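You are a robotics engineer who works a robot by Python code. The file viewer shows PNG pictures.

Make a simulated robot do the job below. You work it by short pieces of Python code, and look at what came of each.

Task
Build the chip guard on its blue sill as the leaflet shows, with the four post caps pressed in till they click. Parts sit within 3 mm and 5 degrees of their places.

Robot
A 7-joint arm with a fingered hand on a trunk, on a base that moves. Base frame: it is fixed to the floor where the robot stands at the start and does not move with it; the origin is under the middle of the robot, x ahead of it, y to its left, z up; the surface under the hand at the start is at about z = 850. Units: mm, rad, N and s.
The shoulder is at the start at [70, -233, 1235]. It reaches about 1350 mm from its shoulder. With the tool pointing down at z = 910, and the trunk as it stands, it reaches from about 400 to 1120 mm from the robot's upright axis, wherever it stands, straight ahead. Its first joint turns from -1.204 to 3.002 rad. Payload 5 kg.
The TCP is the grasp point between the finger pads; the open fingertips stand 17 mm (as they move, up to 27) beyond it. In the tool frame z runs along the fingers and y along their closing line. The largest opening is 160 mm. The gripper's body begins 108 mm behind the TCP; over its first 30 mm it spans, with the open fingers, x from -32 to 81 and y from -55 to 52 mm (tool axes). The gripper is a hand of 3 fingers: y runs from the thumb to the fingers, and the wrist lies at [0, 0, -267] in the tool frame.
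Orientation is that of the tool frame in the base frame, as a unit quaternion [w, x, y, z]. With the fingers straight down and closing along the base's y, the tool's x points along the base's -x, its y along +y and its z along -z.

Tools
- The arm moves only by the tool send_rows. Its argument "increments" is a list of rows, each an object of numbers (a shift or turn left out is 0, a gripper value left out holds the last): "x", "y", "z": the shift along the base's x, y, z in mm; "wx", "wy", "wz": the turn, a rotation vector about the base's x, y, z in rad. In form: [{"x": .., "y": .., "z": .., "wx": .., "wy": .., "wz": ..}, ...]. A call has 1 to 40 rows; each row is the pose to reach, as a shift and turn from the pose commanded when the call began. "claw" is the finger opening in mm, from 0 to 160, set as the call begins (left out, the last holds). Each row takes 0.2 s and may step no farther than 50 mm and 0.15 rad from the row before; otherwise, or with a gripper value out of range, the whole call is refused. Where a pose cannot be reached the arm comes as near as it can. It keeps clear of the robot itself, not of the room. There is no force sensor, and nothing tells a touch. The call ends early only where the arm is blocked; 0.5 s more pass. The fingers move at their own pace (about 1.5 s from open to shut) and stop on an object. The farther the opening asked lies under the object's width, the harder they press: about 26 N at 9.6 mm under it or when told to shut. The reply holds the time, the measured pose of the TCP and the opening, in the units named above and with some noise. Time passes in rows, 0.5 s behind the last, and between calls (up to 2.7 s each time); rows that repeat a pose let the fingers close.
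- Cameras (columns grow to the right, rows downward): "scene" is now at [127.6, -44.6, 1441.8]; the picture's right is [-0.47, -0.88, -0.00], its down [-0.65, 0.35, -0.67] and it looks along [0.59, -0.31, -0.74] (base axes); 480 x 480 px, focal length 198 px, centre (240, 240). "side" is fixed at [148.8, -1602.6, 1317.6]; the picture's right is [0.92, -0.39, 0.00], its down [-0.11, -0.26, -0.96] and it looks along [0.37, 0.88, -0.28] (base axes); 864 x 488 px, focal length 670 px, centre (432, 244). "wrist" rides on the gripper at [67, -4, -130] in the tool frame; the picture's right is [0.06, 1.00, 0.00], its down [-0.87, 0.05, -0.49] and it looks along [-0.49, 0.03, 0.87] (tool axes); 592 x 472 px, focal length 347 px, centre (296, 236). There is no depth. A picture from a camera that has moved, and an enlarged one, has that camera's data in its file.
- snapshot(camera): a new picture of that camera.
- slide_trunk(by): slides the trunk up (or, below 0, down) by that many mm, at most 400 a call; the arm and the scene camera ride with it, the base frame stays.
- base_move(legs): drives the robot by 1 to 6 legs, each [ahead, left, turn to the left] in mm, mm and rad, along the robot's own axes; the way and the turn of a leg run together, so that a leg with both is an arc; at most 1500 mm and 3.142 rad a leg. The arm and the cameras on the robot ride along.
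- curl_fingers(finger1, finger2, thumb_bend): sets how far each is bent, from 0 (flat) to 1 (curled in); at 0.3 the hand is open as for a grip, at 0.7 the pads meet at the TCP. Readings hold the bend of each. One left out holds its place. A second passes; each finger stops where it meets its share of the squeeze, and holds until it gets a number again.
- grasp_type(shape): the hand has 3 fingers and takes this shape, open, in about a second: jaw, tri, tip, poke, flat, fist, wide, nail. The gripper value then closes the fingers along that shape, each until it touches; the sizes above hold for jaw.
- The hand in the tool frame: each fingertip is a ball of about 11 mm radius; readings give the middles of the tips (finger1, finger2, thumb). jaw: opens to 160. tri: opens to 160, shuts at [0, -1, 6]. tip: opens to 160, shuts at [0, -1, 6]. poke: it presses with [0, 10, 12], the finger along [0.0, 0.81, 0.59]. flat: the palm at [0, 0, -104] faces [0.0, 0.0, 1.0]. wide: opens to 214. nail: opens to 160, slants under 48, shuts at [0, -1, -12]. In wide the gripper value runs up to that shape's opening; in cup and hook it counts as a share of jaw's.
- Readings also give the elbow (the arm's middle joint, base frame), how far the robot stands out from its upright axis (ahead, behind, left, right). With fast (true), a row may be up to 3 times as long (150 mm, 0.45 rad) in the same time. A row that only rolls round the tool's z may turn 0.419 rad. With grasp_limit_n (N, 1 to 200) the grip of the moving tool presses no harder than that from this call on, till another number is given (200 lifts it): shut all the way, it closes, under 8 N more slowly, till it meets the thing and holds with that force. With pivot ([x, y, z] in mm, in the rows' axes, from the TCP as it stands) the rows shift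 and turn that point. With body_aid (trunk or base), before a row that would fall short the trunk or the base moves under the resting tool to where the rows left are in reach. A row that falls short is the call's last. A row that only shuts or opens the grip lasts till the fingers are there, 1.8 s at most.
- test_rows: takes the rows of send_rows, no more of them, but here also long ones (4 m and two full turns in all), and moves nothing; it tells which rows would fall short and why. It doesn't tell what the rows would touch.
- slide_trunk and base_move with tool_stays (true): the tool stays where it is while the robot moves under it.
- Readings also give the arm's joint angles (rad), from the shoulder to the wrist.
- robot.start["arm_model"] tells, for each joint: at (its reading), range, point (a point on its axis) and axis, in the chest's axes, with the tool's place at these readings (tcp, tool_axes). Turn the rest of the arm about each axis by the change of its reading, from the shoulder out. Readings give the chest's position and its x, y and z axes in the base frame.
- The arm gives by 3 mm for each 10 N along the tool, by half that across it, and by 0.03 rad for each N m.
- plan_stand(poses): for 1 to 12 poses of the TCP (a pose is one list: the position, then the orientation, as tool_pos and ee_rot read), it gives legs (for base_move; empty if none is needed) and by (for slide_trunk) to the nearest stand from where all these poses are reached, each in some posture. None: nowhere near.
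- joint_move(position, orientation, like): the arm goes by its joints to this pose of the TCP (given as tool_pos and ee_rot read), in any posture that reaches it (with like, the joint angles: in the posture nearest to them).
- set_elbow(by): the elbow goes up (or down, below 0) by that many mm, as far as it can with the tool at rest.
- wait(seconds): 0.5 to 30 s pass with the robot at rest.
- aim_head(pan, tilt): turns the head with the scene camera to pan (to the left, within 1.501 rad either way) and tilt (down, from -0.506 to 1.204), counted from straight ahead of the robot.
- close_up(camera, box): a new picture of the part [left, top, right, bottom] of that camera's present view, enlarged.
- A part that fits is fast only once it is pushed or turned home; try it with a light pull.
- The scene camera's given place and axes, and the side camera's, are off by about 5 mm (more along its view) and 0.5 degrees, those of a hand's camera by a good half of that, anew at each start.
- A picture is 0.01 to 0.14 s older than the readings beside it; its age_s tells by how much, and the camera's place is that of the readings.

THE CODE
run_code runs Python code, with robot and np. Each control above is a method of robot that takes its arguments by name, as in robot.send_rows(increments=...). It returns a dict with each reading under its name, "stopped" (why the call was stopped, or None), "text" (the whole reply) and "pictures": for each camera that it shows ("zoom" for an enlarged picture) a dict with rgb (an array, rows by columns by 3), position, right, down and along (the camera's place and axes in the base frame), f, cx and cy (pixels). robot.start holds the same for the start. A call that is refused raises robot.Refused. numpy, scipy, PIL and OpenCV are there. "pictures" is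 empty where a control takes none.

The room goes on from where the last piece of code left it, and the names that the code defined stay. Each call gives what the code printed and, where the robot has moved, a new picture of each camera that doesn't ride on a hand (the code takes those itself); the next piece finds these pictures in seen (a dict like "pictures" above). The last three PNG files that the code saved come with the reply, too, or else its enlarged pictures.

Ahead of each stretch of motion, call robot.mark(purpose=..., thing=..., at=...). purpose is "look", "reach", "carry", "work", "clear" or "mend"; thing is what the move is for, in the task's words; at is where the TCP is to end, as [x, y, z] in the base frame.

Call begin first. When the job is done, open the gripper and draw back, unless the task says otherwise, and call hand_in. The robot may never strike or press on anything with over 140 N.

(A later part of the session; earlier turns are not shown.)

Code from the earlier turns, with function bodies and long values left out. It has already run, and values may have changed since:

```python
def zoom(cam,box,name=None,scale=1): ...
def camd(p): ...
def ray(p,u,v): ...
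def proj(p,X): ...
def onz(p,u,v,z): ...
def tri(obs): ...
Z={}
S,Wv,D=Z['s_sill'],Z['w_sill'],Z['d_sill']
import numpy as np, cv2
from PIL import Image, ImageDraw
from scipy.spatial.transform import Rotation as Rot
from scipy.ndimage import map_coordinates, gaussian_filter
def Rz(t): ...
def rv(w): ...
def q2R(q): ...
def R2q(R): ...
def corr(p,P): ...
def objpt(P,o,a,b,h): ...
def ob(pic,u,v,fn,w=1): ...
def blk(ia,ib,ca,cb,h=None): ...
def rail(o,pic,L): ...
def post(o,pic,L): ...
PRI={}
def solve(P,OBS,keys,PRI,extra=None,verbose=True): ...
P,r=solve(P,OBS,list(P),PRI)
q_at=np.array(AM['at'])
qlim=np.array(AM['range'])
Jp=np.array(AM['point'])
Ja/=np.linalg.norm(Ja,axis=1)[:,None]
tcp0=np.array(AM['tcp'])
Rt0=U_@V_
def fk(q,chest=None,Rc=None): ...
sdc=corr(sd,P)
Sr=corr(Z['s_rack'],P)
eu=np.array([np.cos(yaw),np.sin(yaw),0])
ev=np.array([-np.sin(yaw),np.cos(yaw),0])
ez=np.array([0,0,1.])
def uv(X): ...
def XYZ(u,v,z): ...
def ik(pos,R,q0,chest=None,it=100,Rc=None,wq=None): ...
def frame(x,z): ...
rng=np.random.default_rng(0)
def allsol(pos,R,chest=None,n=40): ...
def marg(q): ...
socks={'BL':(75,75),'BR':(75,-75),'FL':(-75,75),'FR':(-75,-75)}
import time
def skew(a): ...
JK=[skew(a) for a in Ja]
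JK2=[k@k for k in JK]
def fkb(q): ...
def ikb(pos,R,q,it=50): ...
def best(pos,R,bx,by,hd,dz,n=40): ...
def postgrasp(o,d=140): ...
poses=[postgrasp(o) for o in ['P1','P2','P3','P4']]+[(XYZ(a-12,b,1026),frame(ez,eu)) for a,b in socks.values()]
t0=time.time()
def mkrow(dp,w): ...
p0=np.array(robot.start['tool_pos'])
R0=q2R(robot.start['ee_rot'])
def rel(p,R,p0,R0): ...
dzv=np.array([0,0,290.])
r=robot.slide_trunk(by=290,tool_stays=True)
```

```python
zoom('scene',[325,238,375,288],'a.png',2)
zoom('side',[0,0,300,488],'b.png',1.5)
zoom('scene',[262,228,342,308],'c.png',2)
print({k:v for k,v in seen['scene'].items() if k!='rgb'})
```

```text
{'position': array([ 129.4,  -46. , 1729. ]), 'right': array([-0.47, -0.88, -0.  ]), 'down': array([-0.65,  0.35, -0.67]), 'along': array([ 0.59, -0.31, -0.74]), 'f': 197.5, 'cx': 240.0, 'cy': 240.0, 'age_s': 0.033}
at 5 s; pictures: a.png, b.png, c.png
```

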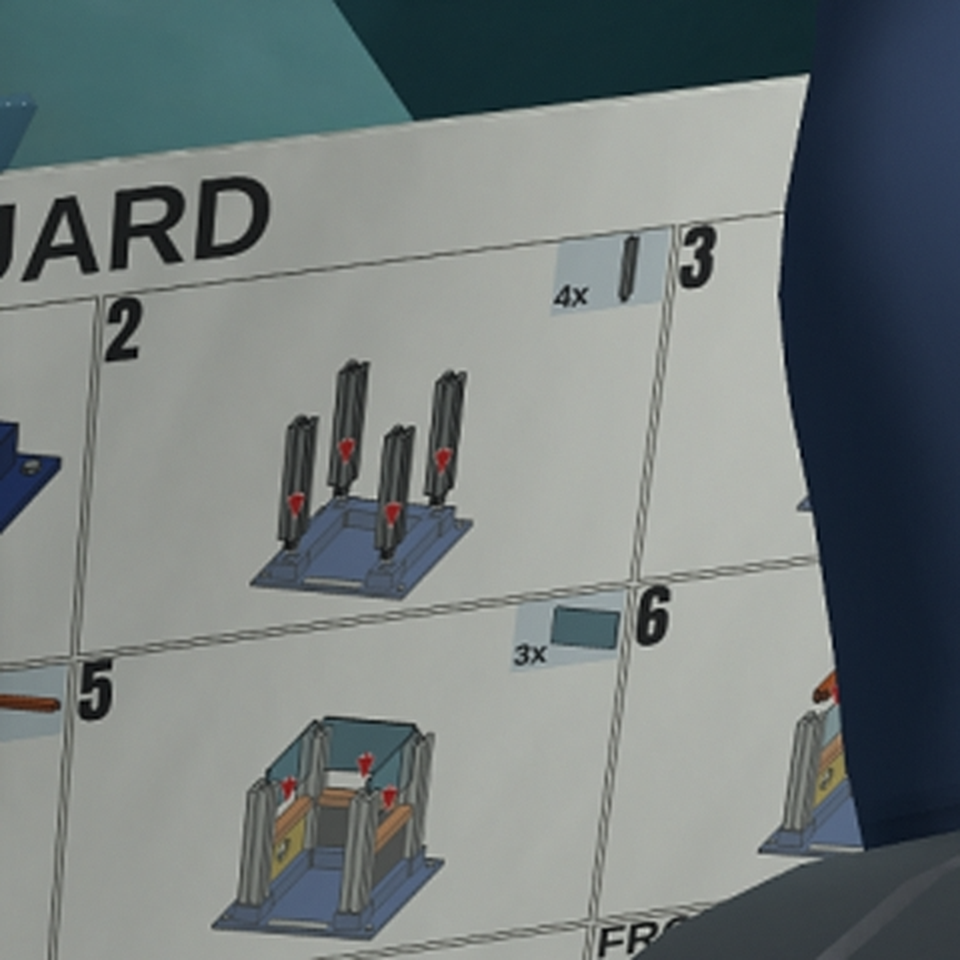

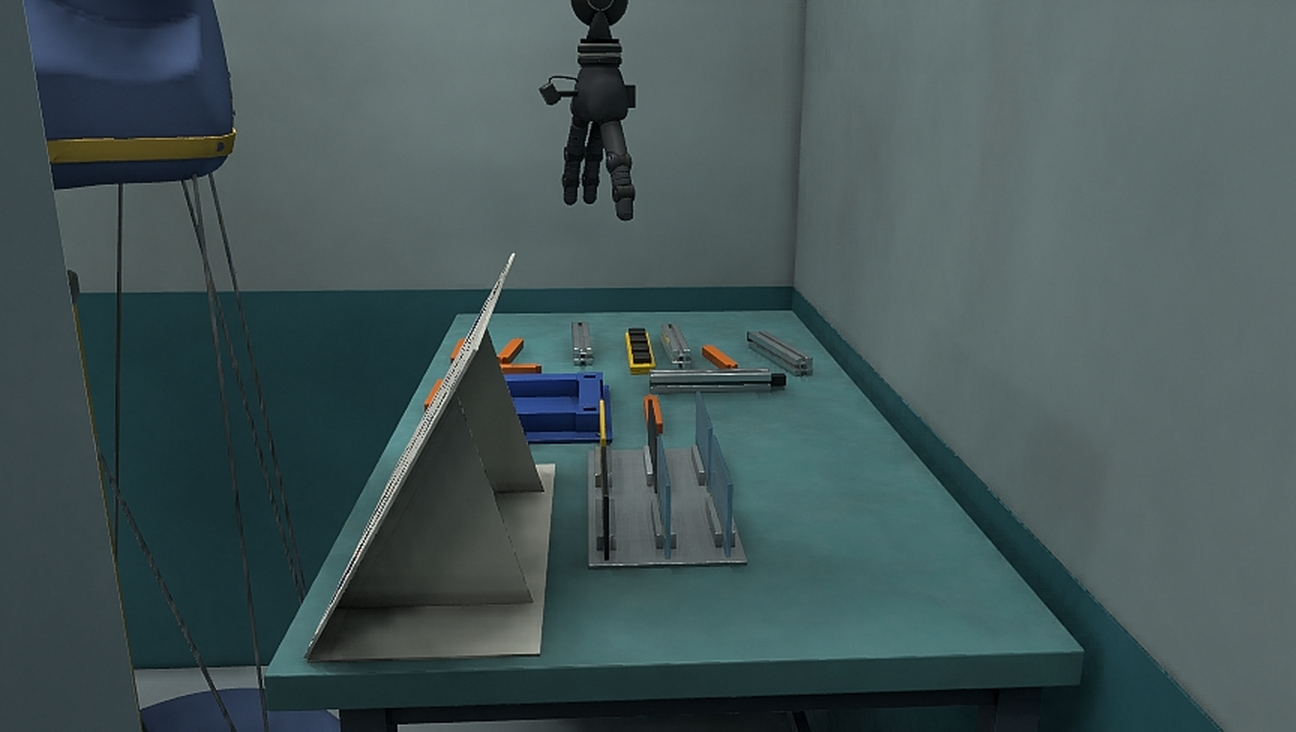

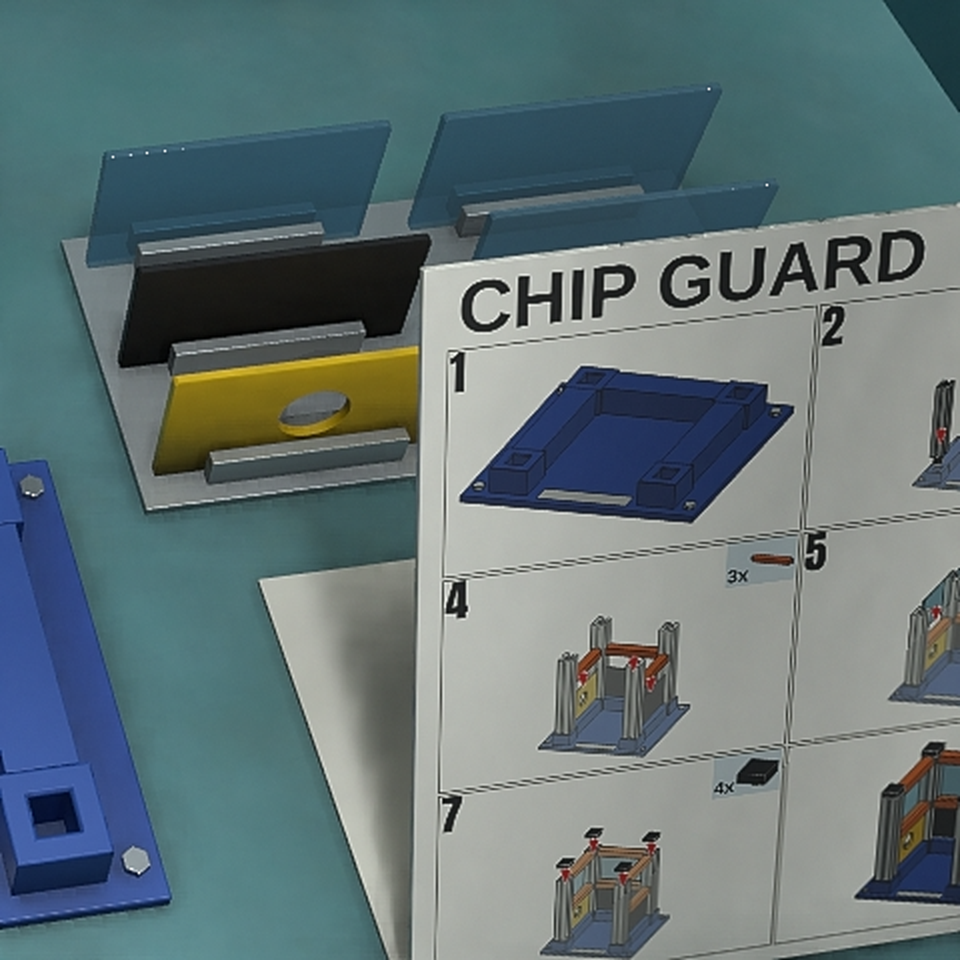

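```python
# second scene view for the fit, before the head turns
for nm,box in [('s2_sill',[208,245,288,325]),('s2_far',[150,215,230,295]),('s2_near',[145,260,225,340]),('s2_rack',[262,228,342,308])]:
    Z[nm]=zoom('scene',box);Z[nm]['cam']='scene'
robot.mark(purpose='look',thing='room for the elbow',at=[638.6,-272.2,1144.2])
r=robot.aim_head(pan=-1.5,tilt=0.5)
print(r['text'])
Image.fromarray(r['pictures']['scene']['rgb']).resize((960,960),Image.LANCZOS).save('a.png')
LK=r['pictures']['scene']
```

```text
time: 6.3
tool_pos: [638.4, -272.1, 1145.0]
ee_rot: [-0.001, 0.0, 1.0, 0.001]
grip_width: 160.0
shape: jaw
bend: [0.3, 0.3, 0.3]
fingertips: [[15.2, 89.5, 7.1], [-14.9, 90.3, 6.8], [0.3, -91.8, 5.0]]
joint angles: [1.981, 0.813, -2.164, 2.129, -1.185, 0.084, 1.25]
elbow: [452.0, -620.9, 1667.3]
trunk travel left (down, up): [-915.0, 25.0]
robot x, y, heading: [1.9, -1.1, -0.001]
stands out: [697.0, 280.0, 280.0, 723.0]
chest position: [5.5, -7.2, 1521.2]
chest axes: [[1.0, 0.0, -0.0041], [0.0, 1.0, 0.0045], [0.0041, -0.0045, 1.0]]
head pan, tilt: [-1.499, 0.499]
Traceback (most recent call last):
  File "code16", line 8, in <module>
    Image.fromarray(r['pictures']['scene']['rgb']).resize((960,960),Image.LANCZOS).save('a.png')
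                    ~~~~~~~~~~~~~^^^^^^^^^
KeyError: 'scene'
at 6 s; pictures: scene, side, 036_zoom.png, 037_zoom.png, 038_zoom.png
```

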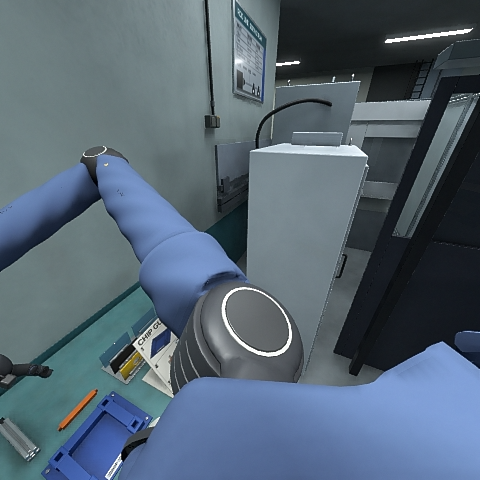

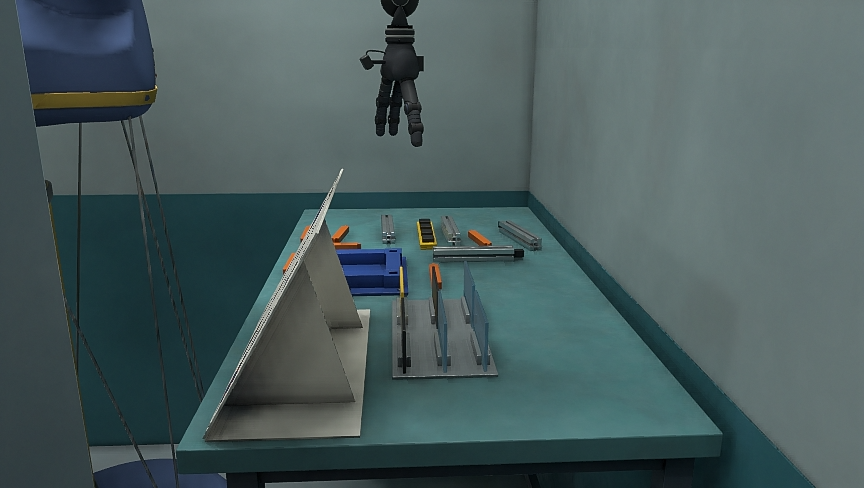

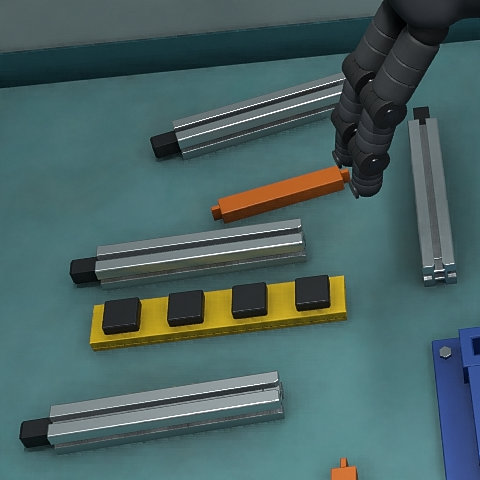

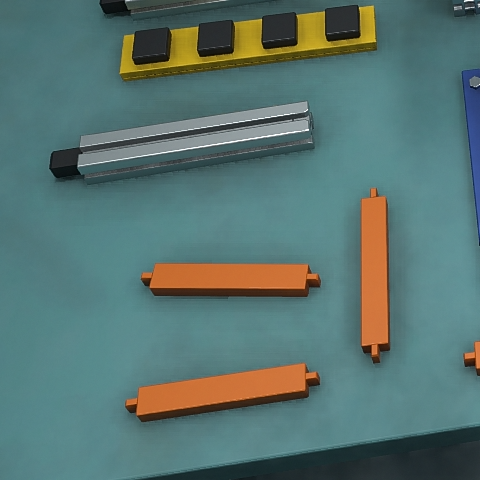

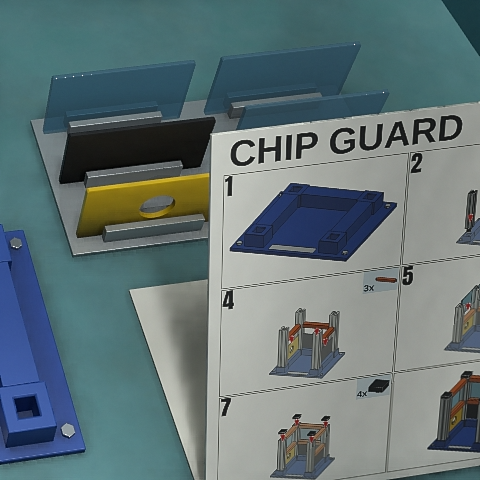

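```python
LK=dict(seen['scene'],cam='scene');print({k:v for k,v in LK.items() if k!='rgb'})
L=corr(LK,P)
Z['s3_sill']=zoom('scene',[40,385,160,480]);Z['s3_sill']['cam']='scene'
zz=zoom('scene',[220,120,400,400],'a.png',2)
d1=ray(L,250,152);d1b=ray(L,247,280);d2=ray(sdc,40,190)
print(d1,d1b/np.linalg.norm(d1b[:2]),d1/np.linalg.norm(d1[:2]),d2/np.linalg.norm(d2[:2]))
t=np.linalg.solve(np.c_[d1[:2],-d2[:2]],(sdc['position']-L['position'])[:2]);print(L['position']+t[0]*d1)
dR=ray(L,367,158);print('right top',dR)
for zt in [1500,1550,1600,1650]:
    print(zt,onz(L,250,152,zt),onz(L,367,158,zt),onz(L,355,145,zt),onz(L,290,143,zt))
print('dark machine foot',onz(L,335,352,0),onz(L,358,376,0))
print('cab foot?',onz(L,303,378,0))
```

```text
{'position': array([  64. , -101.7, 1758.2]), 'right': array([-1.  , -0.07,  0.  ]), 'down': array([-0.04,  0.48, -0.88]), 'along': array([ 0.06, -0.87, -0.48]), 'f': 197.5, 'cx': 240.0, 'cy': 240.0, 'age_s': 0.029, 'cam': 'scene'}
[ 0.02 -1.   -0.09] [ 0.02 -1.   -0.85] [ 0.02 -1.   -0.09] [-0.14  0.99 -0.18]
[   84.39 -1118.77  1671.47]
right top [-0.45 -0.89 -0.1 ]
1500 [  125.21 -3063.89  1500.  ] [-1181.19 -2533.56  1500.  ] [-2054.27 -4880.28  1500.  ] [ -776.24 -5422.88  1500.  ]
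1550 [  113.31 -2496.72  1550.  ] [ -943.71 -2067.62  1550.  ] [-1650.13 -3966.37  1550.  ] [ -616.06 -4405.39  1550.  ]
1600 [  101.4  -1929.54  1600.  ] [ -706.23 -1601.68  1600.  ] [-1245.99 -3052.46  1600.  ] [ -455.89 -3387.91  1600.  ]
1650 [   89.5  -1362.37  1650.  ] [ -468.75 -1135.75  1650.  ] [ -841.84 -2138.55  1650.  ] [ -295.71 -2370.42  1650.  ]
dark machine foot [ -736.39 -1226.37     0.  ] [ -854.62 -1033.17     0.  ]
cab foot? [-399.62 -986.14    0.  ]
at 6 s; pictures: a.png
```

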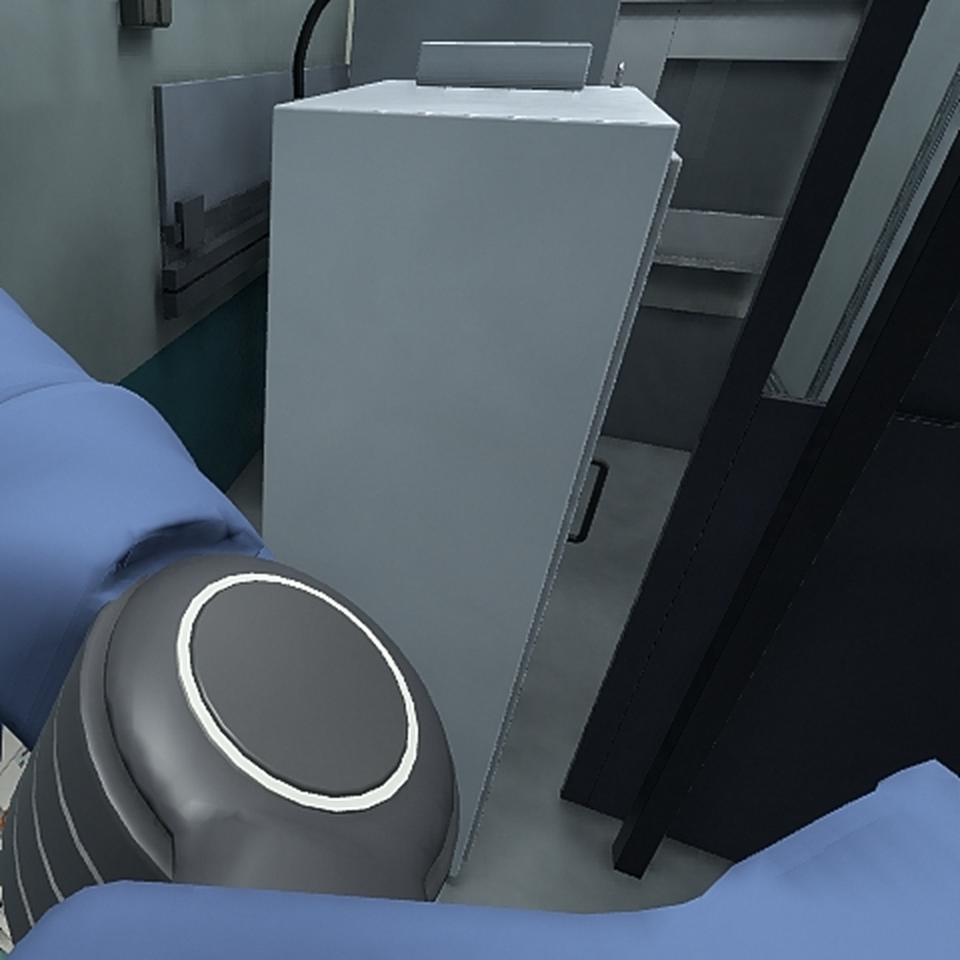

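```python
robot.mark(purpose='look',thing='sill and parts',at=[638.6,-272.2,1144.2])
r=robot.aim_head(pan=-0.4,tilt=1.1)
LAST=r
for i in range(4):
    s=robot.snapshot(camera='wrist');p=s['pictures']['wrist'];print(p['position'],p['along']*1000,p['right']*1000,[k for k in s if k not in('pictures','text')])
print(r['text'])
```

```text
[ 572.3 -276.7 1274.7] [ 489.5   32.3 -871.5] [-62.1 998.1   2.1] ['stopped', 'taken']
[ 572.3 -276.7 1274.7] [ 489.5   32.3 -871.5] [-62.1 998.1   2.1] ['stopped', 'taken']
[ 572.3 -276.7 1274.7] [ 489.5   32.3 -871.5] [-62.1 998.1   2.1] ['stopped', 'taken']
[ 572.3 -276.7 1274.7] [ 489.5   32.3 -871.5] [-62.1 998.1   2.1] ['stopped', 'taken']
time: 8.1
tool_pos: [638.4, -272.1, 1145.1]
ee_rot: [-0.001, 0.0, 1.0, 0.001]
grip_width: 160.0
shape: jaw
bend: [0.3, 0.3, 0.3]
fingertips: [[15.2, 89.5, 7.1], [-14.9, 90.3, 6.8], [0.3, -91.8, 5.0]]
joint angles: [1.981, 0.815, -2.164, 2.129, -1.185, 0.084, 1.25]
elbow: [452.0, -620.9, 1667.3]
trunk travel left (down, up): [-915.0, 25.0]
robot x, y, heading: [1.9, -1.1, -0.001]
stands out: [697.0, 280.0, 280.0, 723.0]
chest position: [5.5, -7.2, 1521.2]
chest axes: [[1.0, 0.0, -0.0041], [0.0, 1.0, 0.0044], [0.0041, -0.0044, 1.0]]
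head pan, tilt: [-0.4, 1.101]
at 8 s; pictures: scene, side
```

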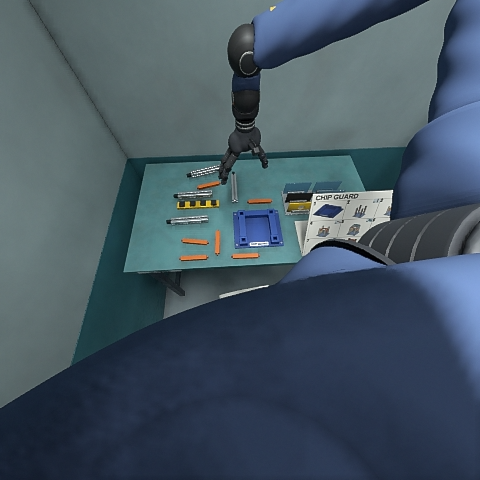

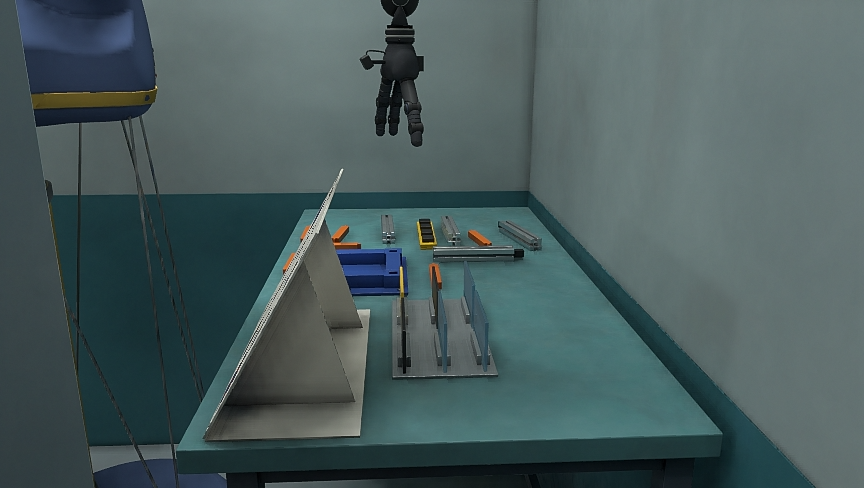

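```python
def onu(p,u,v,u0):
    d=ray(p,u,v); t=(u0-uv(p['position'])[0])/(d@eu); return p['position']+t*d
def onv(p,u,v,v0):
    d=ray(p,u,v); t=(v0-uv(p['position'])[1])/(d@ev); return p['position']+t*d
z0=P['z0']
for nm,bl,tl,tr in [('yel',(259,645),(289,495),None),('blk',(211,533),(238,384),(606,351)),('pane',(168,432),(196,260),(551,231))]:
    b=uv(onz(Sr,bl[0]/2,bl[1]/2,z0+4));print(nm,b,uv(onu(Sr,tl[0]/2,tl[1]/2,b[0])),uv(onu(Sr,tr[0]/2,tr[1]/2,b[0])) if tr else uv(onz(Sr,311,303.5,z0+4)))
Z['d_rack']=zoom('side',[370,250,520,385]);Z['d_rack']['cam']='side'
Z['d_rack1']=zoom('side',[380,250,524,331]);Z['d_rack1']['cam']='side'
Z['d_rack2']=zoom('side',[380,305,524,386],'a.png',2);Z['d_rack2']['cam']='side'
Sc_=corr(S,P)
print('plate',[uv(onz(Sc_,u/2,v/2,z0+6)) for u,v in [(66,257),(724,186),(902,665),(117,767)]])
Sf=corr(Z['s_far'],P);Df=corr(Z['d_far'],P)
print('cap1',uv(tri([(Sf,611/2,549/2),(Df,316/2,459/2)])[0]),uv(tri([(Sf,528/2,600/2),(Df,166/2,424/2)])[0]))
print('holder',uv(tri([(Sf,653/2,558/2),(Df,345/2,534/2)])[0]),uv(tri([(Sf,657/2,634/2),(Df,147/2,538/2)])[0]),uv(tri([(Sf,7/2,703/2),(Df,108/2,263/2)])[0]))
for c in [(570,577),(413,593),(252,610),(88,626)]: print(uv(onz(Sf,c[0]/2,c[1]/2,z0+23)))
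print('hole',[uv(onz(Sc_,u/2,v/2,z0+P['hs'])) for u,v in [(212,588),(279,581),(286,637),(219,645)]])
```

```text
yel [  90.37 -162.87  857.39] [  90.37 -161.3   927.53] [  89.86 -297.76  857.39]
blk [ 150.11 -162.64  857.39] [ 150.11 -161.67  927.07] [ 150.11 -296.86  925.99]
pane [ 209.02 -162.52  857.39] [ 209.02 -161.81  937.43] [ 209.02 -296.92  936.02]
plate [array([102.34, 116.94, 859.39]), array([ 102.87, -116.75,  859.39]), array([-103.22, -116.86,  859.39]), array([-103.76,  117.2 ,  859.39])]
cap1 [173.64 202.48 877.81] [146.09 229.94 879.64]
holder [178.95 189.22 866.29] [139.32 188.32 866.23] [139.12 408.32 865.98]
[162.09 216.89 876.39]
[161.92 271.17 876.39]
[161.44 326.06 876.39]
[161.64 381.28 876.39]
hole [array([-64.3 ,  84.18, 886.05]), array([-64.69,  64.52, 886.05]), array([-84.62,  65.15, 886.05]), array([-84.53,  84.47, 886.05])]
at 8 s; pictures: a.png
```

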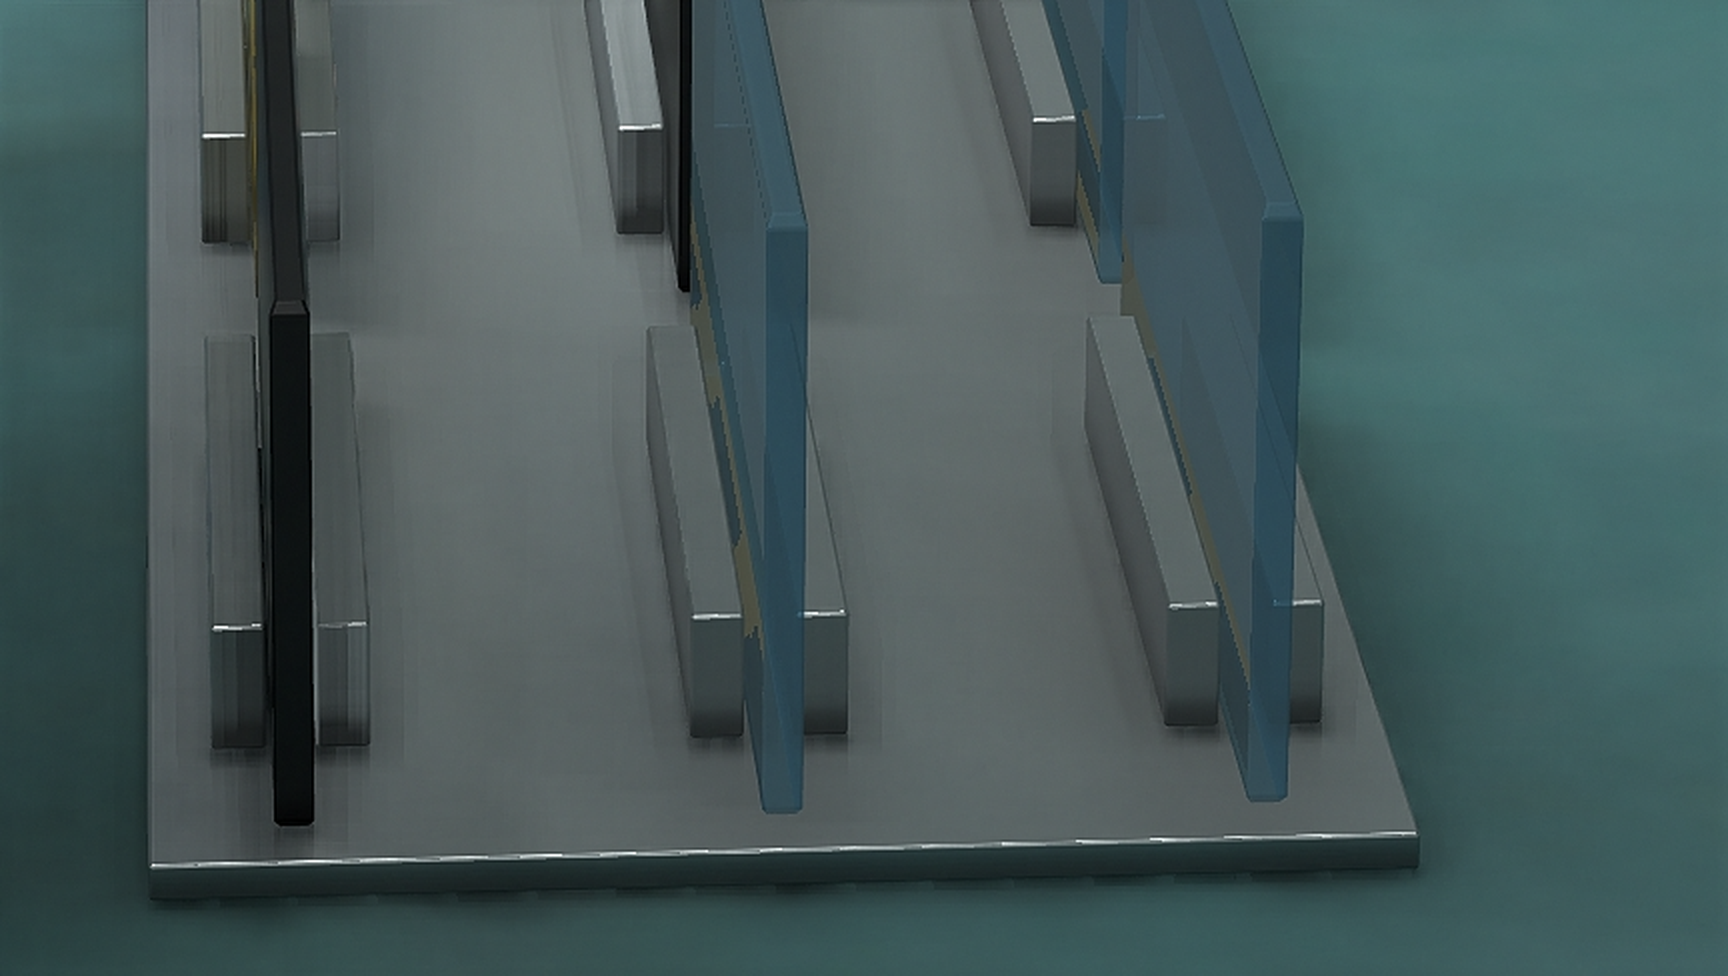

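```python
import os, itertools
def Ry(t): return np.array([[np.cos(t),0,np.sin(t)],[0,1,0],[-np.sin(t),0,np.cos(t)]])
def Rx(t): return np.array([[1,0,0],[0,np.cos(t),-np.sin(t)],[0,np.sin(t),np.cos(t)]])
P.update(pla=103,plb=117,plh=6,bw=15,hole=9.8,tL=22,tw=8.3,slot=4,core=7,rt=2.7,rT=67.5,nL=67.7,nH=70,gH=80,nt=2.5,cw=14.5,ch=12.5,yL=110,yw=20,yh=12.5,bdz=0.2)
# boxes: (centre, half, mode) mode 1 all edges, 0 only hides, 2 top rim only (does not hide)
def boxes(kind,P):
    if kind=='sill':
        a,b,h=P['sa']/2,P['sb']/2,P['hs']/2;hb=P['hb'];h2=h-P['bdz']/2
        B=[((0,0,P['plh']/2),(P['pla'],P['plb'],P['plh']/2),1)]
        for i in(1,-1):
            for j in(1,-1): B.append(((i*a,j*b,h),(hb,hb,h),1))
        B+=[((a,0,h2),(P['bw'],b,h2),1),((0,b,h2),(a,P['bw'],h2),1),((0,-b,h2),(a,P['bw'],h2),1)]
        for i in(1,-1):
            for j in(1,-1): B.append(((i*a,j*b,h),(P['hole'],P['hole'],h+.01),2))
        return B
    if kind=='post':
        w,s,L=P['pw']/2,P['slot'],P['pL']/2;c=(w+s)/2;h=(w-s)/2
        return [((i*c,j*c,L),(h,h,L),1) for i in(1,-1) for j in(1,-1)]+[((0,0,L),(P['core'],P['core'],L),0),((0,0,-P['tL']/2),(P['tw'],P['tw'],P['tL']/2),1)]
    if kind=='rail':
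        h=P['rh']/2;return [((0,0,h),(P['rL']/2,P['rw']/2,h),1),((0,0,h),(P['rT'],P['rt'],h-0.05),1)]
    if kind=='panel': return [((0,0,P['nH']/2),(P['nL'],P['nt'],P['nH']/2),1)]
    if kind=='pane': return [((0,0,P['gH']/2),(P['nL'],P['nt'],P['gH']/2),1)]
    if kind=='cap': return [((0,0,P['ch']/2),(P['cw'],P['cw'],P['ch']/2),1)]
    if kind=='holder': return [((0,0,P['yh']/2),(P['yL'],P['yw'],P['yh']/2),1)]
    if kind=='leaf': return [((0,0,150),(3,212,152),0)]
    if kind=='rack': return [((u,v+dv,12),(7.5+2.5,45,8),0) for u in(-60,0,60) for v in(-80,80) for dv in [0]]
OBJ={};HELD={}
def addobj(o,kind,x,y,h,yaw,ra=0,rb=0):
    OBJ[o]=kind;P.update({o+'_x':float(x),o+'_y':float(y),o+'_h':float(h),o+'_yaw':float(yaw),o+'_ra':float(ra),o+'_rb':float(rb)})
def pose(o,P,tool=None):
    R=Rz(np.radians(P[o+'_yaw']))@Ry(np.radians(P[o+'_rb']))@Rx(np.radians(P[o+'_ra']))
    if o in HELD:
        t0,R0=HELD[o];tp,tR=tool
        return tp+tR@(t0+R0@np.array([P[o+'_x'],P[o+'_y'],P[o+'_h']])),tR@R0@R
    h=P[o+'_h']
    if OBJ[o]=='post' and P[o+'_rb']<-80: h=h+P['pw']/2
    return np.array([P[o+'_x'],P[o+'_y'],P['z0']+h]),R
addobj('S','sill',P['S_x'],P['S_y'],0,P['S_yaw'])
for o in['R1','R2','R3','R4','R5','R6']: addobj(o,'rail',P[o+'_x'],P[o+'_y'],0,P[o+'_yaw'])
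for o in['P1','P2','P3','P4']: addobj(o,'post',P[o+'_x'],P[o+'_y'],0,P[o+'_yaw'],0,-90)
Dr=corr(Z['d_rack2'],P)
print([uv(onz(Dr,u/2,v/2,z0+4)) for u,v in[(294,824),(783,812),(1268,801),(150,864),(1417,832)]])
sy=P['S_yaw']
for o,k,u,v in[('NY','panel',92.5,-229.5),('NB1','panel',152.3,-229.5),('G1','pane',211.7,-229.5),('NB2','panel',92.5,-385),('G2','pane',152.3,-385),('G3','pane',211.7,-385)]:
    X=XYZ(u,v,0);addobj(o,k,X[0],X[1],4,sy+90)
for i,v in enumerate([216.3,271,326,381]):
    X=XYZ(159.5,v,0);addobj('C%d'%(i+1),'cap',X[0],X[1],12.6,sy)
X=XYZ(159.2,298.5,0);addobj('Y','holder',X[0],X[1],0,sy+90)
X=XYZ(-157,-403,0);addobj('LF','leaf',X[0],X[1],2,sy,0,29.3)
X=XYZ(152.3,-307,0);addobj('RK','rack',X[0],X[1],0,sy)
LIVE=list(OBJ)
EDGES=[(ax,s1,s2) for ax in range(3) for s1 in(1,-1) for s2 in(1,-1)]
def robot_caps(st):
    tp,tR=np.array(st['tool_pos']),q2R(st['ee_rot']);C=[]
    for i,t in enumerate(st['fingertips']):
        t=np.array(t);s=-1 if i==2 else 1
        base=np.array([t[0]*1.1,s*36,-112]);mid=np.array([t[0],s*(0.45*abs(t[1])+50),-48]);m2=t+0.4*(mid-t)
        for a,b,r in[(t,m2,14),(m2,mid,20),(mid,base,22)]: C.append((tp+tR@a,tp+tR@b,r,0))
    C.append((tp+tR@[0,0,-150],tp+tR@[0,0,-270],56,1));C.append((tp+tR@[60,0,-140],tp+tR@[72,0,-150],24,1))
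    ps=fk(np.array(st['joint angles']),np.array(st['chest position']),np.array(st['chest axes']).T)[2]
    C+=[(ps[5],ps[4],55,1),(ps[4],ps[3],65,1),(ps[3],ps[1],95,1)]
    return C
def visible(c,X,pic,P):
    D=c-X;n=np.linalg.norm(D,axis=1);D=D/n[:,None];vis=np.ones(len(X),bool)
    for o in pic['objs']:
        t,R=pose(o,P,pic['tool']);Xl=(X-t)@R;Dl=D@R;inv=1/np.where(np.abs(Dl)<1e-9,1e-9,Dl)
        for ce,h,m in boxes(OBJ[o],P):
            if m==2: continue
            h=np.array(h)-0.03;a=(np.array(ce)-h-Xl)*inv;b=(np.array(ce)+h-Xl)*inv
            tn=np.minimum(a,b).max(1);tf=np.maximum(a,b).min(1)
            vis&=~((tf>np.maximum(tn,0))&(tn<n))
    for a,b,r,body in pic['caps']:
        if body and pic['cam']=='wrist': continue
        for s in np.linspace(0,1,max(2,int(np.linalg.norm(b-a)/r*2.5)+1)):
            w=a+s*(b-a)-X;tt=np.clip((w*D).sum(1),0,n)
            vis&=np.linalg.norm(w-tt[:,None]*D,axis=1)>r
    return vis
def samples(pic,P,o,step=5):
    c=corr(pic,P);t,R=pose(o,P,pic['tool']);H,W=pic['rgb'].shape[:2];BI=[];CO=[];AX=[]
    B=boxes(OBJ[o],P)
    for bi,(ce,h,m) in enumerate(B):
        if m==0: continue
        for ax,s1,s2 in EDGES:
            co=np.zeros(3);co[(ax+1)%3]=s1;co[(ax+2)%3]=s2
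            if m==2 and co[2]!=1: continue
            e=np.array([co,co]);e[:,ax]=[-1,1];X=(ce+e*h)@R.T+t
            zz=(X-c['position'])@c['along']
            if zz.max()<20: continue
            k=int(min(300,2*h[ax]*c['f']/max(60,zz.mean())/step))
            if k<1: continue
            lim=1-min(0.4,1.6/h[ax]);e=np.tile(co,(k,1));e[:,ax]=np.linspace(-lim,lim,k) if k>1 else 0
            BI+=[bi]*k;CO.append(e);AX+=[ax]*k
    if not BI: return None
    BI=np.array(BI);CO=np.concatenate(CO);AX=np.array(AX)
    ce=np.array([b[0] for b in B],float);h=np.array([b[1] for b in B],float)
    X=(ce[BI]+CO*h[BI])@R.T+t;zz=(X-c['position'])@c['along'];px=proj(c,X)
    ok=(zz>20)&(px[:,0]>4)&(px[:,0]<W-4)&(px[:,1]>4)&(px[:,1]<H-4)
    if not ok.any(): return None
    BI,CO,AX,X,px,zz=[a[ok] for a in(BI,CO,AX,X,px,zz)]
    ok=visible(c['position'],X,pic,P)
    if not ok.any(): return None
    BI,CO,AX,X,px,zz=[a[ok] for a in(BI,CO,AX,X,px,zz)]
    tg=proj(c,X+0.1*R.T[AX])-px;ln=np.linalg.norm(tg,axis=1);tg/=ln[:,None]+1e-12
    return dict(o=o,BI=BI,CO=CO,px=px,tg=tg,n=np.c_[-tg[:,1],tg[:,0]],mmpp=zz/c['f'],fore=ln/0.1*zz/c['f'])
def match(pic,P,o,win):
    s=samples(pic,P,o)
    if s is None: return None
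    if 'sm' not in pic: pic['sm']=gaussian_filter(np.sqrt(pic['rgb'].astype(np.float32)+6)*16,(0.8,0.8,0))
    wp=np.clip(win/s['mmpp'],1.6,40);K=int(np.ceil(wp.max()))+2;off=np.arange(-K,K+.1,0.5)
    prof=0
    for dt in(-1.5,0,1.5):
        q=s['px'][:,None]+s['n'][:,None]*off[None,:,None]+dt*s['tg'][:,None]-0.5
        prof=prof+np.stack([map_coordinates(pic['sm'][...,k],[q[...,1],q[...,0]],order=1,mode='nearest') for k in range(3)],-1)/3
    g=np.linalg.norm(prof[:,2:]-prof[:,:-2],axis=2);of=off[1:-1]
    pk=np.zeros_like(g,bool);pk[:,1:-1]=(g[:,1:-1]>=g[:,:-2])&(g[:,1:-1]>g[:,2:])
    sc_=np.where(pk&(np.abs(of)[None]<=wp[:,None])&(g>4),np.sqrt(g)*np.exp(-0.5*(of[None]/wp[:,None]/0.8)**2),0)
    i=sc_.argmax(1);ar=np.arange(len(i));ok=(sc_[ar,i]>0)&(s['fore']>0.25);i=np.clip(i,1,len(of)-2)
    a,b,c=g[ar,i-1],g[ar,i],g[ar,i+1];d=of[i]+0.5*0.5*(a-c)/np.minimum(a-2*b+c,-1e-6)
    if ok.sum()<3: return None
    m={k:(v[ok] if k!='o' else v) for k,v in s.items()};m['q']=m['px']+m['n']*d[ok,None];m['g']=b[ok]
    m['w']=np.clip(m['g']/15,0.3,1)/np.sqrt(0.6**2+(0.25/m['mmpp'])**2)
    return m
def corr(p,P):
    c=p['cam']
    if '_R' not in p:
        U,_,Vt=np.linalg.svd(np.stack([p['right'],p['down'],p['along']],1));p['_R']=U@Vt
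    R=p['_R'];t=np.array([P[c+'_t'+k] for k in 'xyz']); w=np.array([P[c+'_r'+k] for k in 'xyz'])*1e-3
    K=skew(w);R2=R@(np.eye(3)+K+K@K/2)
    return dict(position=p['position']+R@t,right=R2[:,0],down=R2[:,1],along=R2[:,2],f=p['f'],cx=p['cx'],cy=p['cy'])
def mres(pic,m,P,c=None):
    c=c or corr(pic,P);t,R=pose(m['o'],P,pic['tool']);B=boxes(OBJ[m['o']],P)
    ce=np.array([b[0] for b in B],float);h=np.array([b[1] for b in B],float)
    return ((proj(c,(ce[m['BI']]+m['CO']*h[m['BI']])@R.T+t)-m['q'])*m['n']).sum(1)
DIMS={'sill':['sa','sb','hs','hb','pla','plb','plh','bw','hole','bdz'],'post':['pw','slot','pL','tL','tw'],'rail':['rh','rL','rw','rT','rt'],'panel':['nH','nL','nt'],'pane':['gH','nL','nt'],'cap':['cw','ch'],'holder':['yL','yw','yh']}
def efit(pics,objs,keys,wins=(2,1.2,0.8),pri=None,show=True,commit=True):
    Q=dict(P);pri={**PRI,**(pri or{})};Q0=dict(P)
    for win in wins:
        M=[(pic,m) for pic in pics for o in objs if o in pic['objs'] for m in[match(pic,Q,o,win)] if m is not None]
        for it in range(3):
            H=np.zeros((len(keys),len(keys)));gv=np.zeros(len(keys));allr=[]
            for pic,m in M:
                c=corr(pic,Q);r0=mres(pic,m,Q,c);o=m['o']
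                ks=[i for i,k in enumerate(keys) if k.startswith(o+'_') or k.startswith(pic['cam']+'_') or k=='z0' or k in DIMS[OBJ[o]]]
                allr.append(r0*m['mmpp'])
                if not ks: continue
                J=[]
                for i in ks:
                    k=keys[i];old=Q[k];Q[k]=old+0.01;J.append((mres(pic,m,Q,None if k.startswith(pic['cam']) else c)-r0)/0.01);Q[k]=old
                J=np.array(J).T;w=m['w']**2/(1+(r0*m['w']/(1.0*max(1,win)))**2)/(1+len(r0)/25)
                H[np.ix_(ks,ks)]+=J.T@(J*w[:,None]);gv[ks]+=J.T@(w*r0)
            for i,k in enumerate(keys):
                mu,s=pri.get(k,(Q0[k],10));H[i,i]+=1/s**2;gv[i]+=(Q[k]-mu)/s**2
            dx=-np.linalg.solve(H,gv)
            for k,d in zip(keys,dx): Q[k]+=float(d)
    sd=np.sqrt(np.diag(np.linalg.inv(H)));allr=np.concatenate(allr)
    if show: print('n',len(allr),'med %.2f mm'%np.median(np.abs(allr)),'|',', '.join(f'{k}={Q[k]:.2f}({s:.2f})' for k,s in zip(keys,sd)))
    if commit: P.update(Q)
    return Q,M
def overlay(pic,name=None,objs=None,Q=None,scale=2,marks=()):
    Q=Q or P;im=Image.fromarray(pic['rgb']);im=im.resize((int(im.width*scale),int(im.height*scale)),Image.LANCZOS);d=ImageDraw.Draw(im)
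    for o in objs or pic['objs']:
        s=samples(pic,Q,o,4)
        if s is None: continue
        for x,y in s['px']*scale: d.rectangle([x-1,y-1,x,y],fill=(255,0,255) if o in HELD else(0,255,0))
    for X in marks:
        x,y=proj(corr(pic,Q),X)*scale;d.line([x-6,y,x+6,y],fill='red');d.line([x,y-6,x,y+6],fill='red')
    if name: im.save(name)
    return im
def tag(p,cam,st):
    p['cam']=cam;p['objs']=list(LIVE);p['tool']=(np.array(st['tool_pos'],float),q2R(st['ee_rot']));p['caps']=robot_caps(st);return p
for k in Z: tag(Z[k],Z[k]['cam'],robot.start if k[1]=='_' else LAST)
def shot(cam,box=None):
    if box is None: p=robot.snapshot(camera=cam)['pictures'][cam]
    else: p=robot.close_up(camera=cam,box=[float(b) for b in box])['pictures']['zoom']
    return tag(p,cam,LAST)
for nm,box in [('s4_sill',[220,190,300,270]),('s4_far',[160,150,240,230]),('s4_near',[155,195,235,275]),('s4_rack',[270,160,350,240])]: Z[nm]=shot('scene',box)
overlay(Z['s4_sill'],'a.png');overlay(Z['d_rack'],'b.png',scale=1.5);overlay(Z['w_far'],'c.png',scale=1.5)
```

```text
[array([  90.11, -453.83,  857.39]), array([ 150.28, -453.81,  857.39]), array([ 210.34, -454.04,  857.39]), array([  72.46, -463.34,  857.39]), array([ 227.48, -463.15,  857.39])]
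at 8 s; pictures: a.png, b.png, c.png
```

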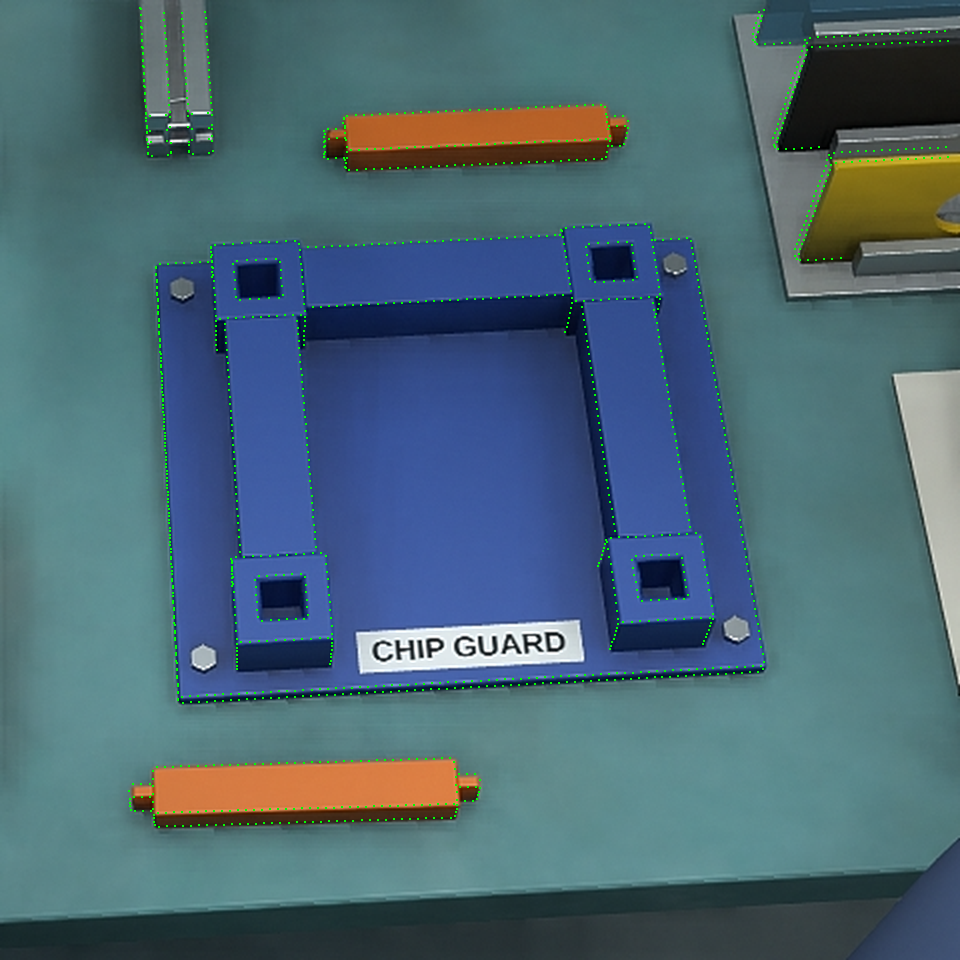

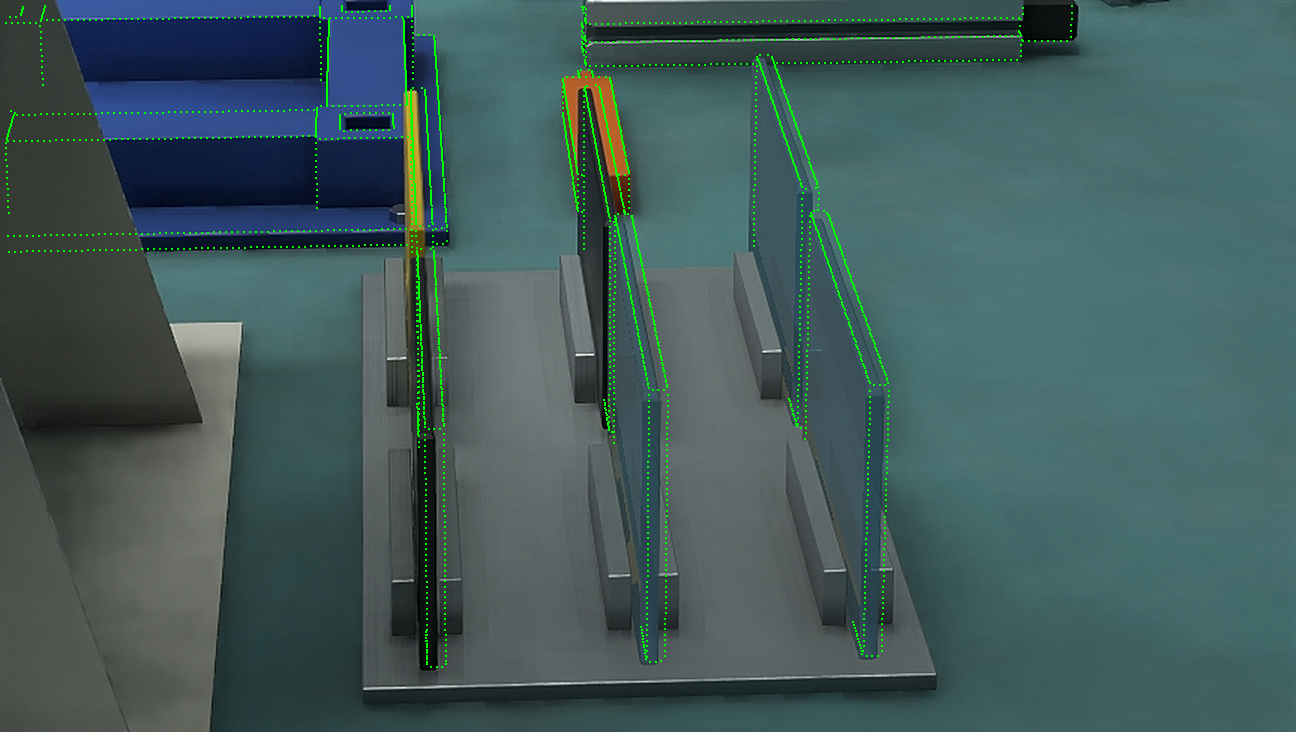

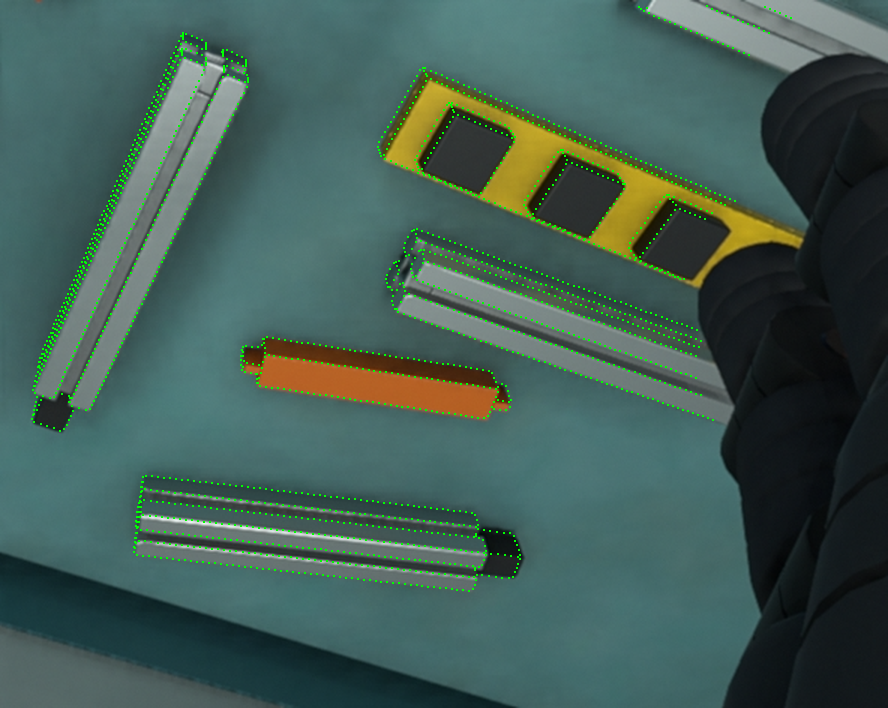

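```python
from matplotlib.path import Path as MPath
```

```text
Traceback (most recent call last):
  File "code21", line 2, in <module>
    from matplotlib.path import Path as MPath
ModuleNotFoundError: No module named 'matplotlib'
at 8 s; pictures: none, as the robot has not moved
```

```python
_vis0=visible
LPOLY=np.array([(344,166),(328,222),(363,328),(372,308),(363,438),(201,442),(338,166)],np.float32)
def visible(c,X,pic,P):
    v=_vis0(c,X,pic,P)
    if pic['cam']=='side':
        px=proj(sdc,X)
        v&=~np.array([cv2.pointPolygonTest(LPOLY,(float(a),float(b)),False)>=0 for a,b in px])
    return v
for o,u,v in[('NY',91.5,-229.5),('NB1',151.3,-229.5),('G1',211,-229.5),('NB2',90.3,-385.5),('G2',150.5,-385.5),('G3',210.5,-385.5)]:
    X=XYZ(u,v,0);P[o+'_x'],P[o+'_y']=X[:2]
P['gH']=78.5;P['nH']=69
CAMK=[c+'_'+k for c in['scene','side','wrist'] for k in['tx','ty','tz','rx','ry','rz']]
CAL=[Z[k] for k in Z if k not in('d_leaf','d_hand','d_body','d_rack')]
fo=[o for o in LIVE if OBJ[o] not in('leaf','rack')]
dimk=sorted({k for o in fo for k in DIMS[OBJ[o]]})
keys=CAMK+['z0']+dimk+[o+'_'+k for o in fo for k in('x','y','yaw')]+[o+'_ra' for o in fo if OBJ[o] in('panel','pane')]
t0=time.time()
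Q,M=efit(CAL,fo,keys,wins=(2,1.5,1,0.8))
print(time.time()-t0)
```

```text
n 27674 med 0.17 mm | scene_tx=1.28(0.25), scene_ty=3.33(0.53), scene_tz=-10.74(0.18), scene_rx=-3.21(0.29), scene_ry=2.38(0.22), scene_rz=-0.21(0.19), side_tx=0.58(0.46), side_ty=0.79(0.69), side_tz=2.23(1.01), side_rx=-0.49(0.37), side_ry=0.94(0.32), side_rz=-2.48(0.33), wrist_tx=0.26(0.55), wrist_ty=-1.37(0.47), wrist_tz=1.92(0.33), wrist_rx=-0.19(0.77), wrist_ry=-3.25(1.07), wrist_rz=-4.70(0.50), z0=851.78(0.48), bdz=-0.15(0.21), bw=14.81(0.06), ch=11.24(0.08), cw=14.28(0.03), gH=79.50(0.19), hb=18.87(0.07), hole=8.40(0.20), hs=32.71(0.18), nH=69.61(0.16), nL=67.81(0.10), nt=2.19(0.02), pL=182.81(0.22), pla=103.68(0.10), plb=117.96(0.08), plh=5.37(0.16), pw=28.96(0.06), rL=117.30(0.13), rT=67.03(0.08), rh=14.63(0.08), rt=2.24(0.07), rw=19.60(0.05), sa=149.74(0.20), sb=149.84(0.13), slot=3.44(0.04), tL=24.07(0.30), tw=7.83(0.12), yL=109.82(0.12), yh=12.62(0.12), yw=20.03(0.05), S_x=529.41(0.22), S_y=-303.19(0.27), S_yaw=-19.57(0.03), R1_x=672.38(0.25), R1_y=-384.04(0.31), R1_yaw=70.04(0.06), R2_x=414.02(0.22), R2_y=-187.49(0.27), R2_yaw=68.82(0.09), R3_x=531.36(0.25), R3_y=-92.74(0.27), R3_yaw=-21.32(0.07), R4_x=576.89(0.26), R4_y=6.42(0.31), R4_yaw=61.51(0.07), R5_x=498.58(0.25), R5_y=36.13(0.31), R5_yaw=70.32(0.10), R6_x=884.30(0.37), R6_y=-168.87(0.37), R6_yaw=83.47(0.12), P1_x=892.24(0.39), P1_y=-322.24(0.36), P1_yaw=-19.71(0.05), P2_x=726.95(0.32), P2_y=81.16(0.39), P2_yaw=72.27(0.06), P3_x=872.08(0.38), P3_y=7.23(0.41), P3_yaw=72.09(0.07), P4_x=992.05(0.46), P4_y=-100.11(0.44), P4_yaw=85.22(0.11), NY_x=537.61(0.29), NY_y=-549.63(0.35), NY_yaw=70.59(0.07), NB1_x=594.43(0.26), NB1_y=-570.74(0.35), NB1_yaw=70.97(0.05), G1_x=650.13(0.28), G1_y=-589.61(0.36), G1_yaw=70.47(0.06), NB2_x=483.01(0.42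), NB2_y=-701.11(0.91), NB2_yaw=70.58(0.06), G2_x=540.79(0.28), G2_y=-718.25(0.44), G2_yaw=70.54(0.05), G3_x=597.34(0.29), G3_y=-738.89(0.42), G3_yaw=70.48(0.07), C1_x=753.23(0.30), C1_y=-152.04(0.32), C1_yaw=-19.50(0.31), C2_x=771.64(0.31), C2_y=-100.26(0.32), C2_yaw=-19.30(0.33), C3_x=790.11(0.32), C3_y=-48.43(0.33), C3_yaw=-19.77(0.36), C4_x=808.59(0.34), C4_y=3.37(0.34), C4_yaw=-19.56(0.40), Y_x=780.33(0.32), Y_y=-74.42(0.33), Y_yaw=70.47(0.04), NY_ra=-0.17(0.19), NB1_ra=-0.62(0.13), G1_ra=0.06(0.12), NB2_ra=0.43(0.14), G2_ra=0.19(0.12), G3_ra=-0.02(0.15)
23.68126368522644
at 8 s; pictures: none, as the robot has not moved
```

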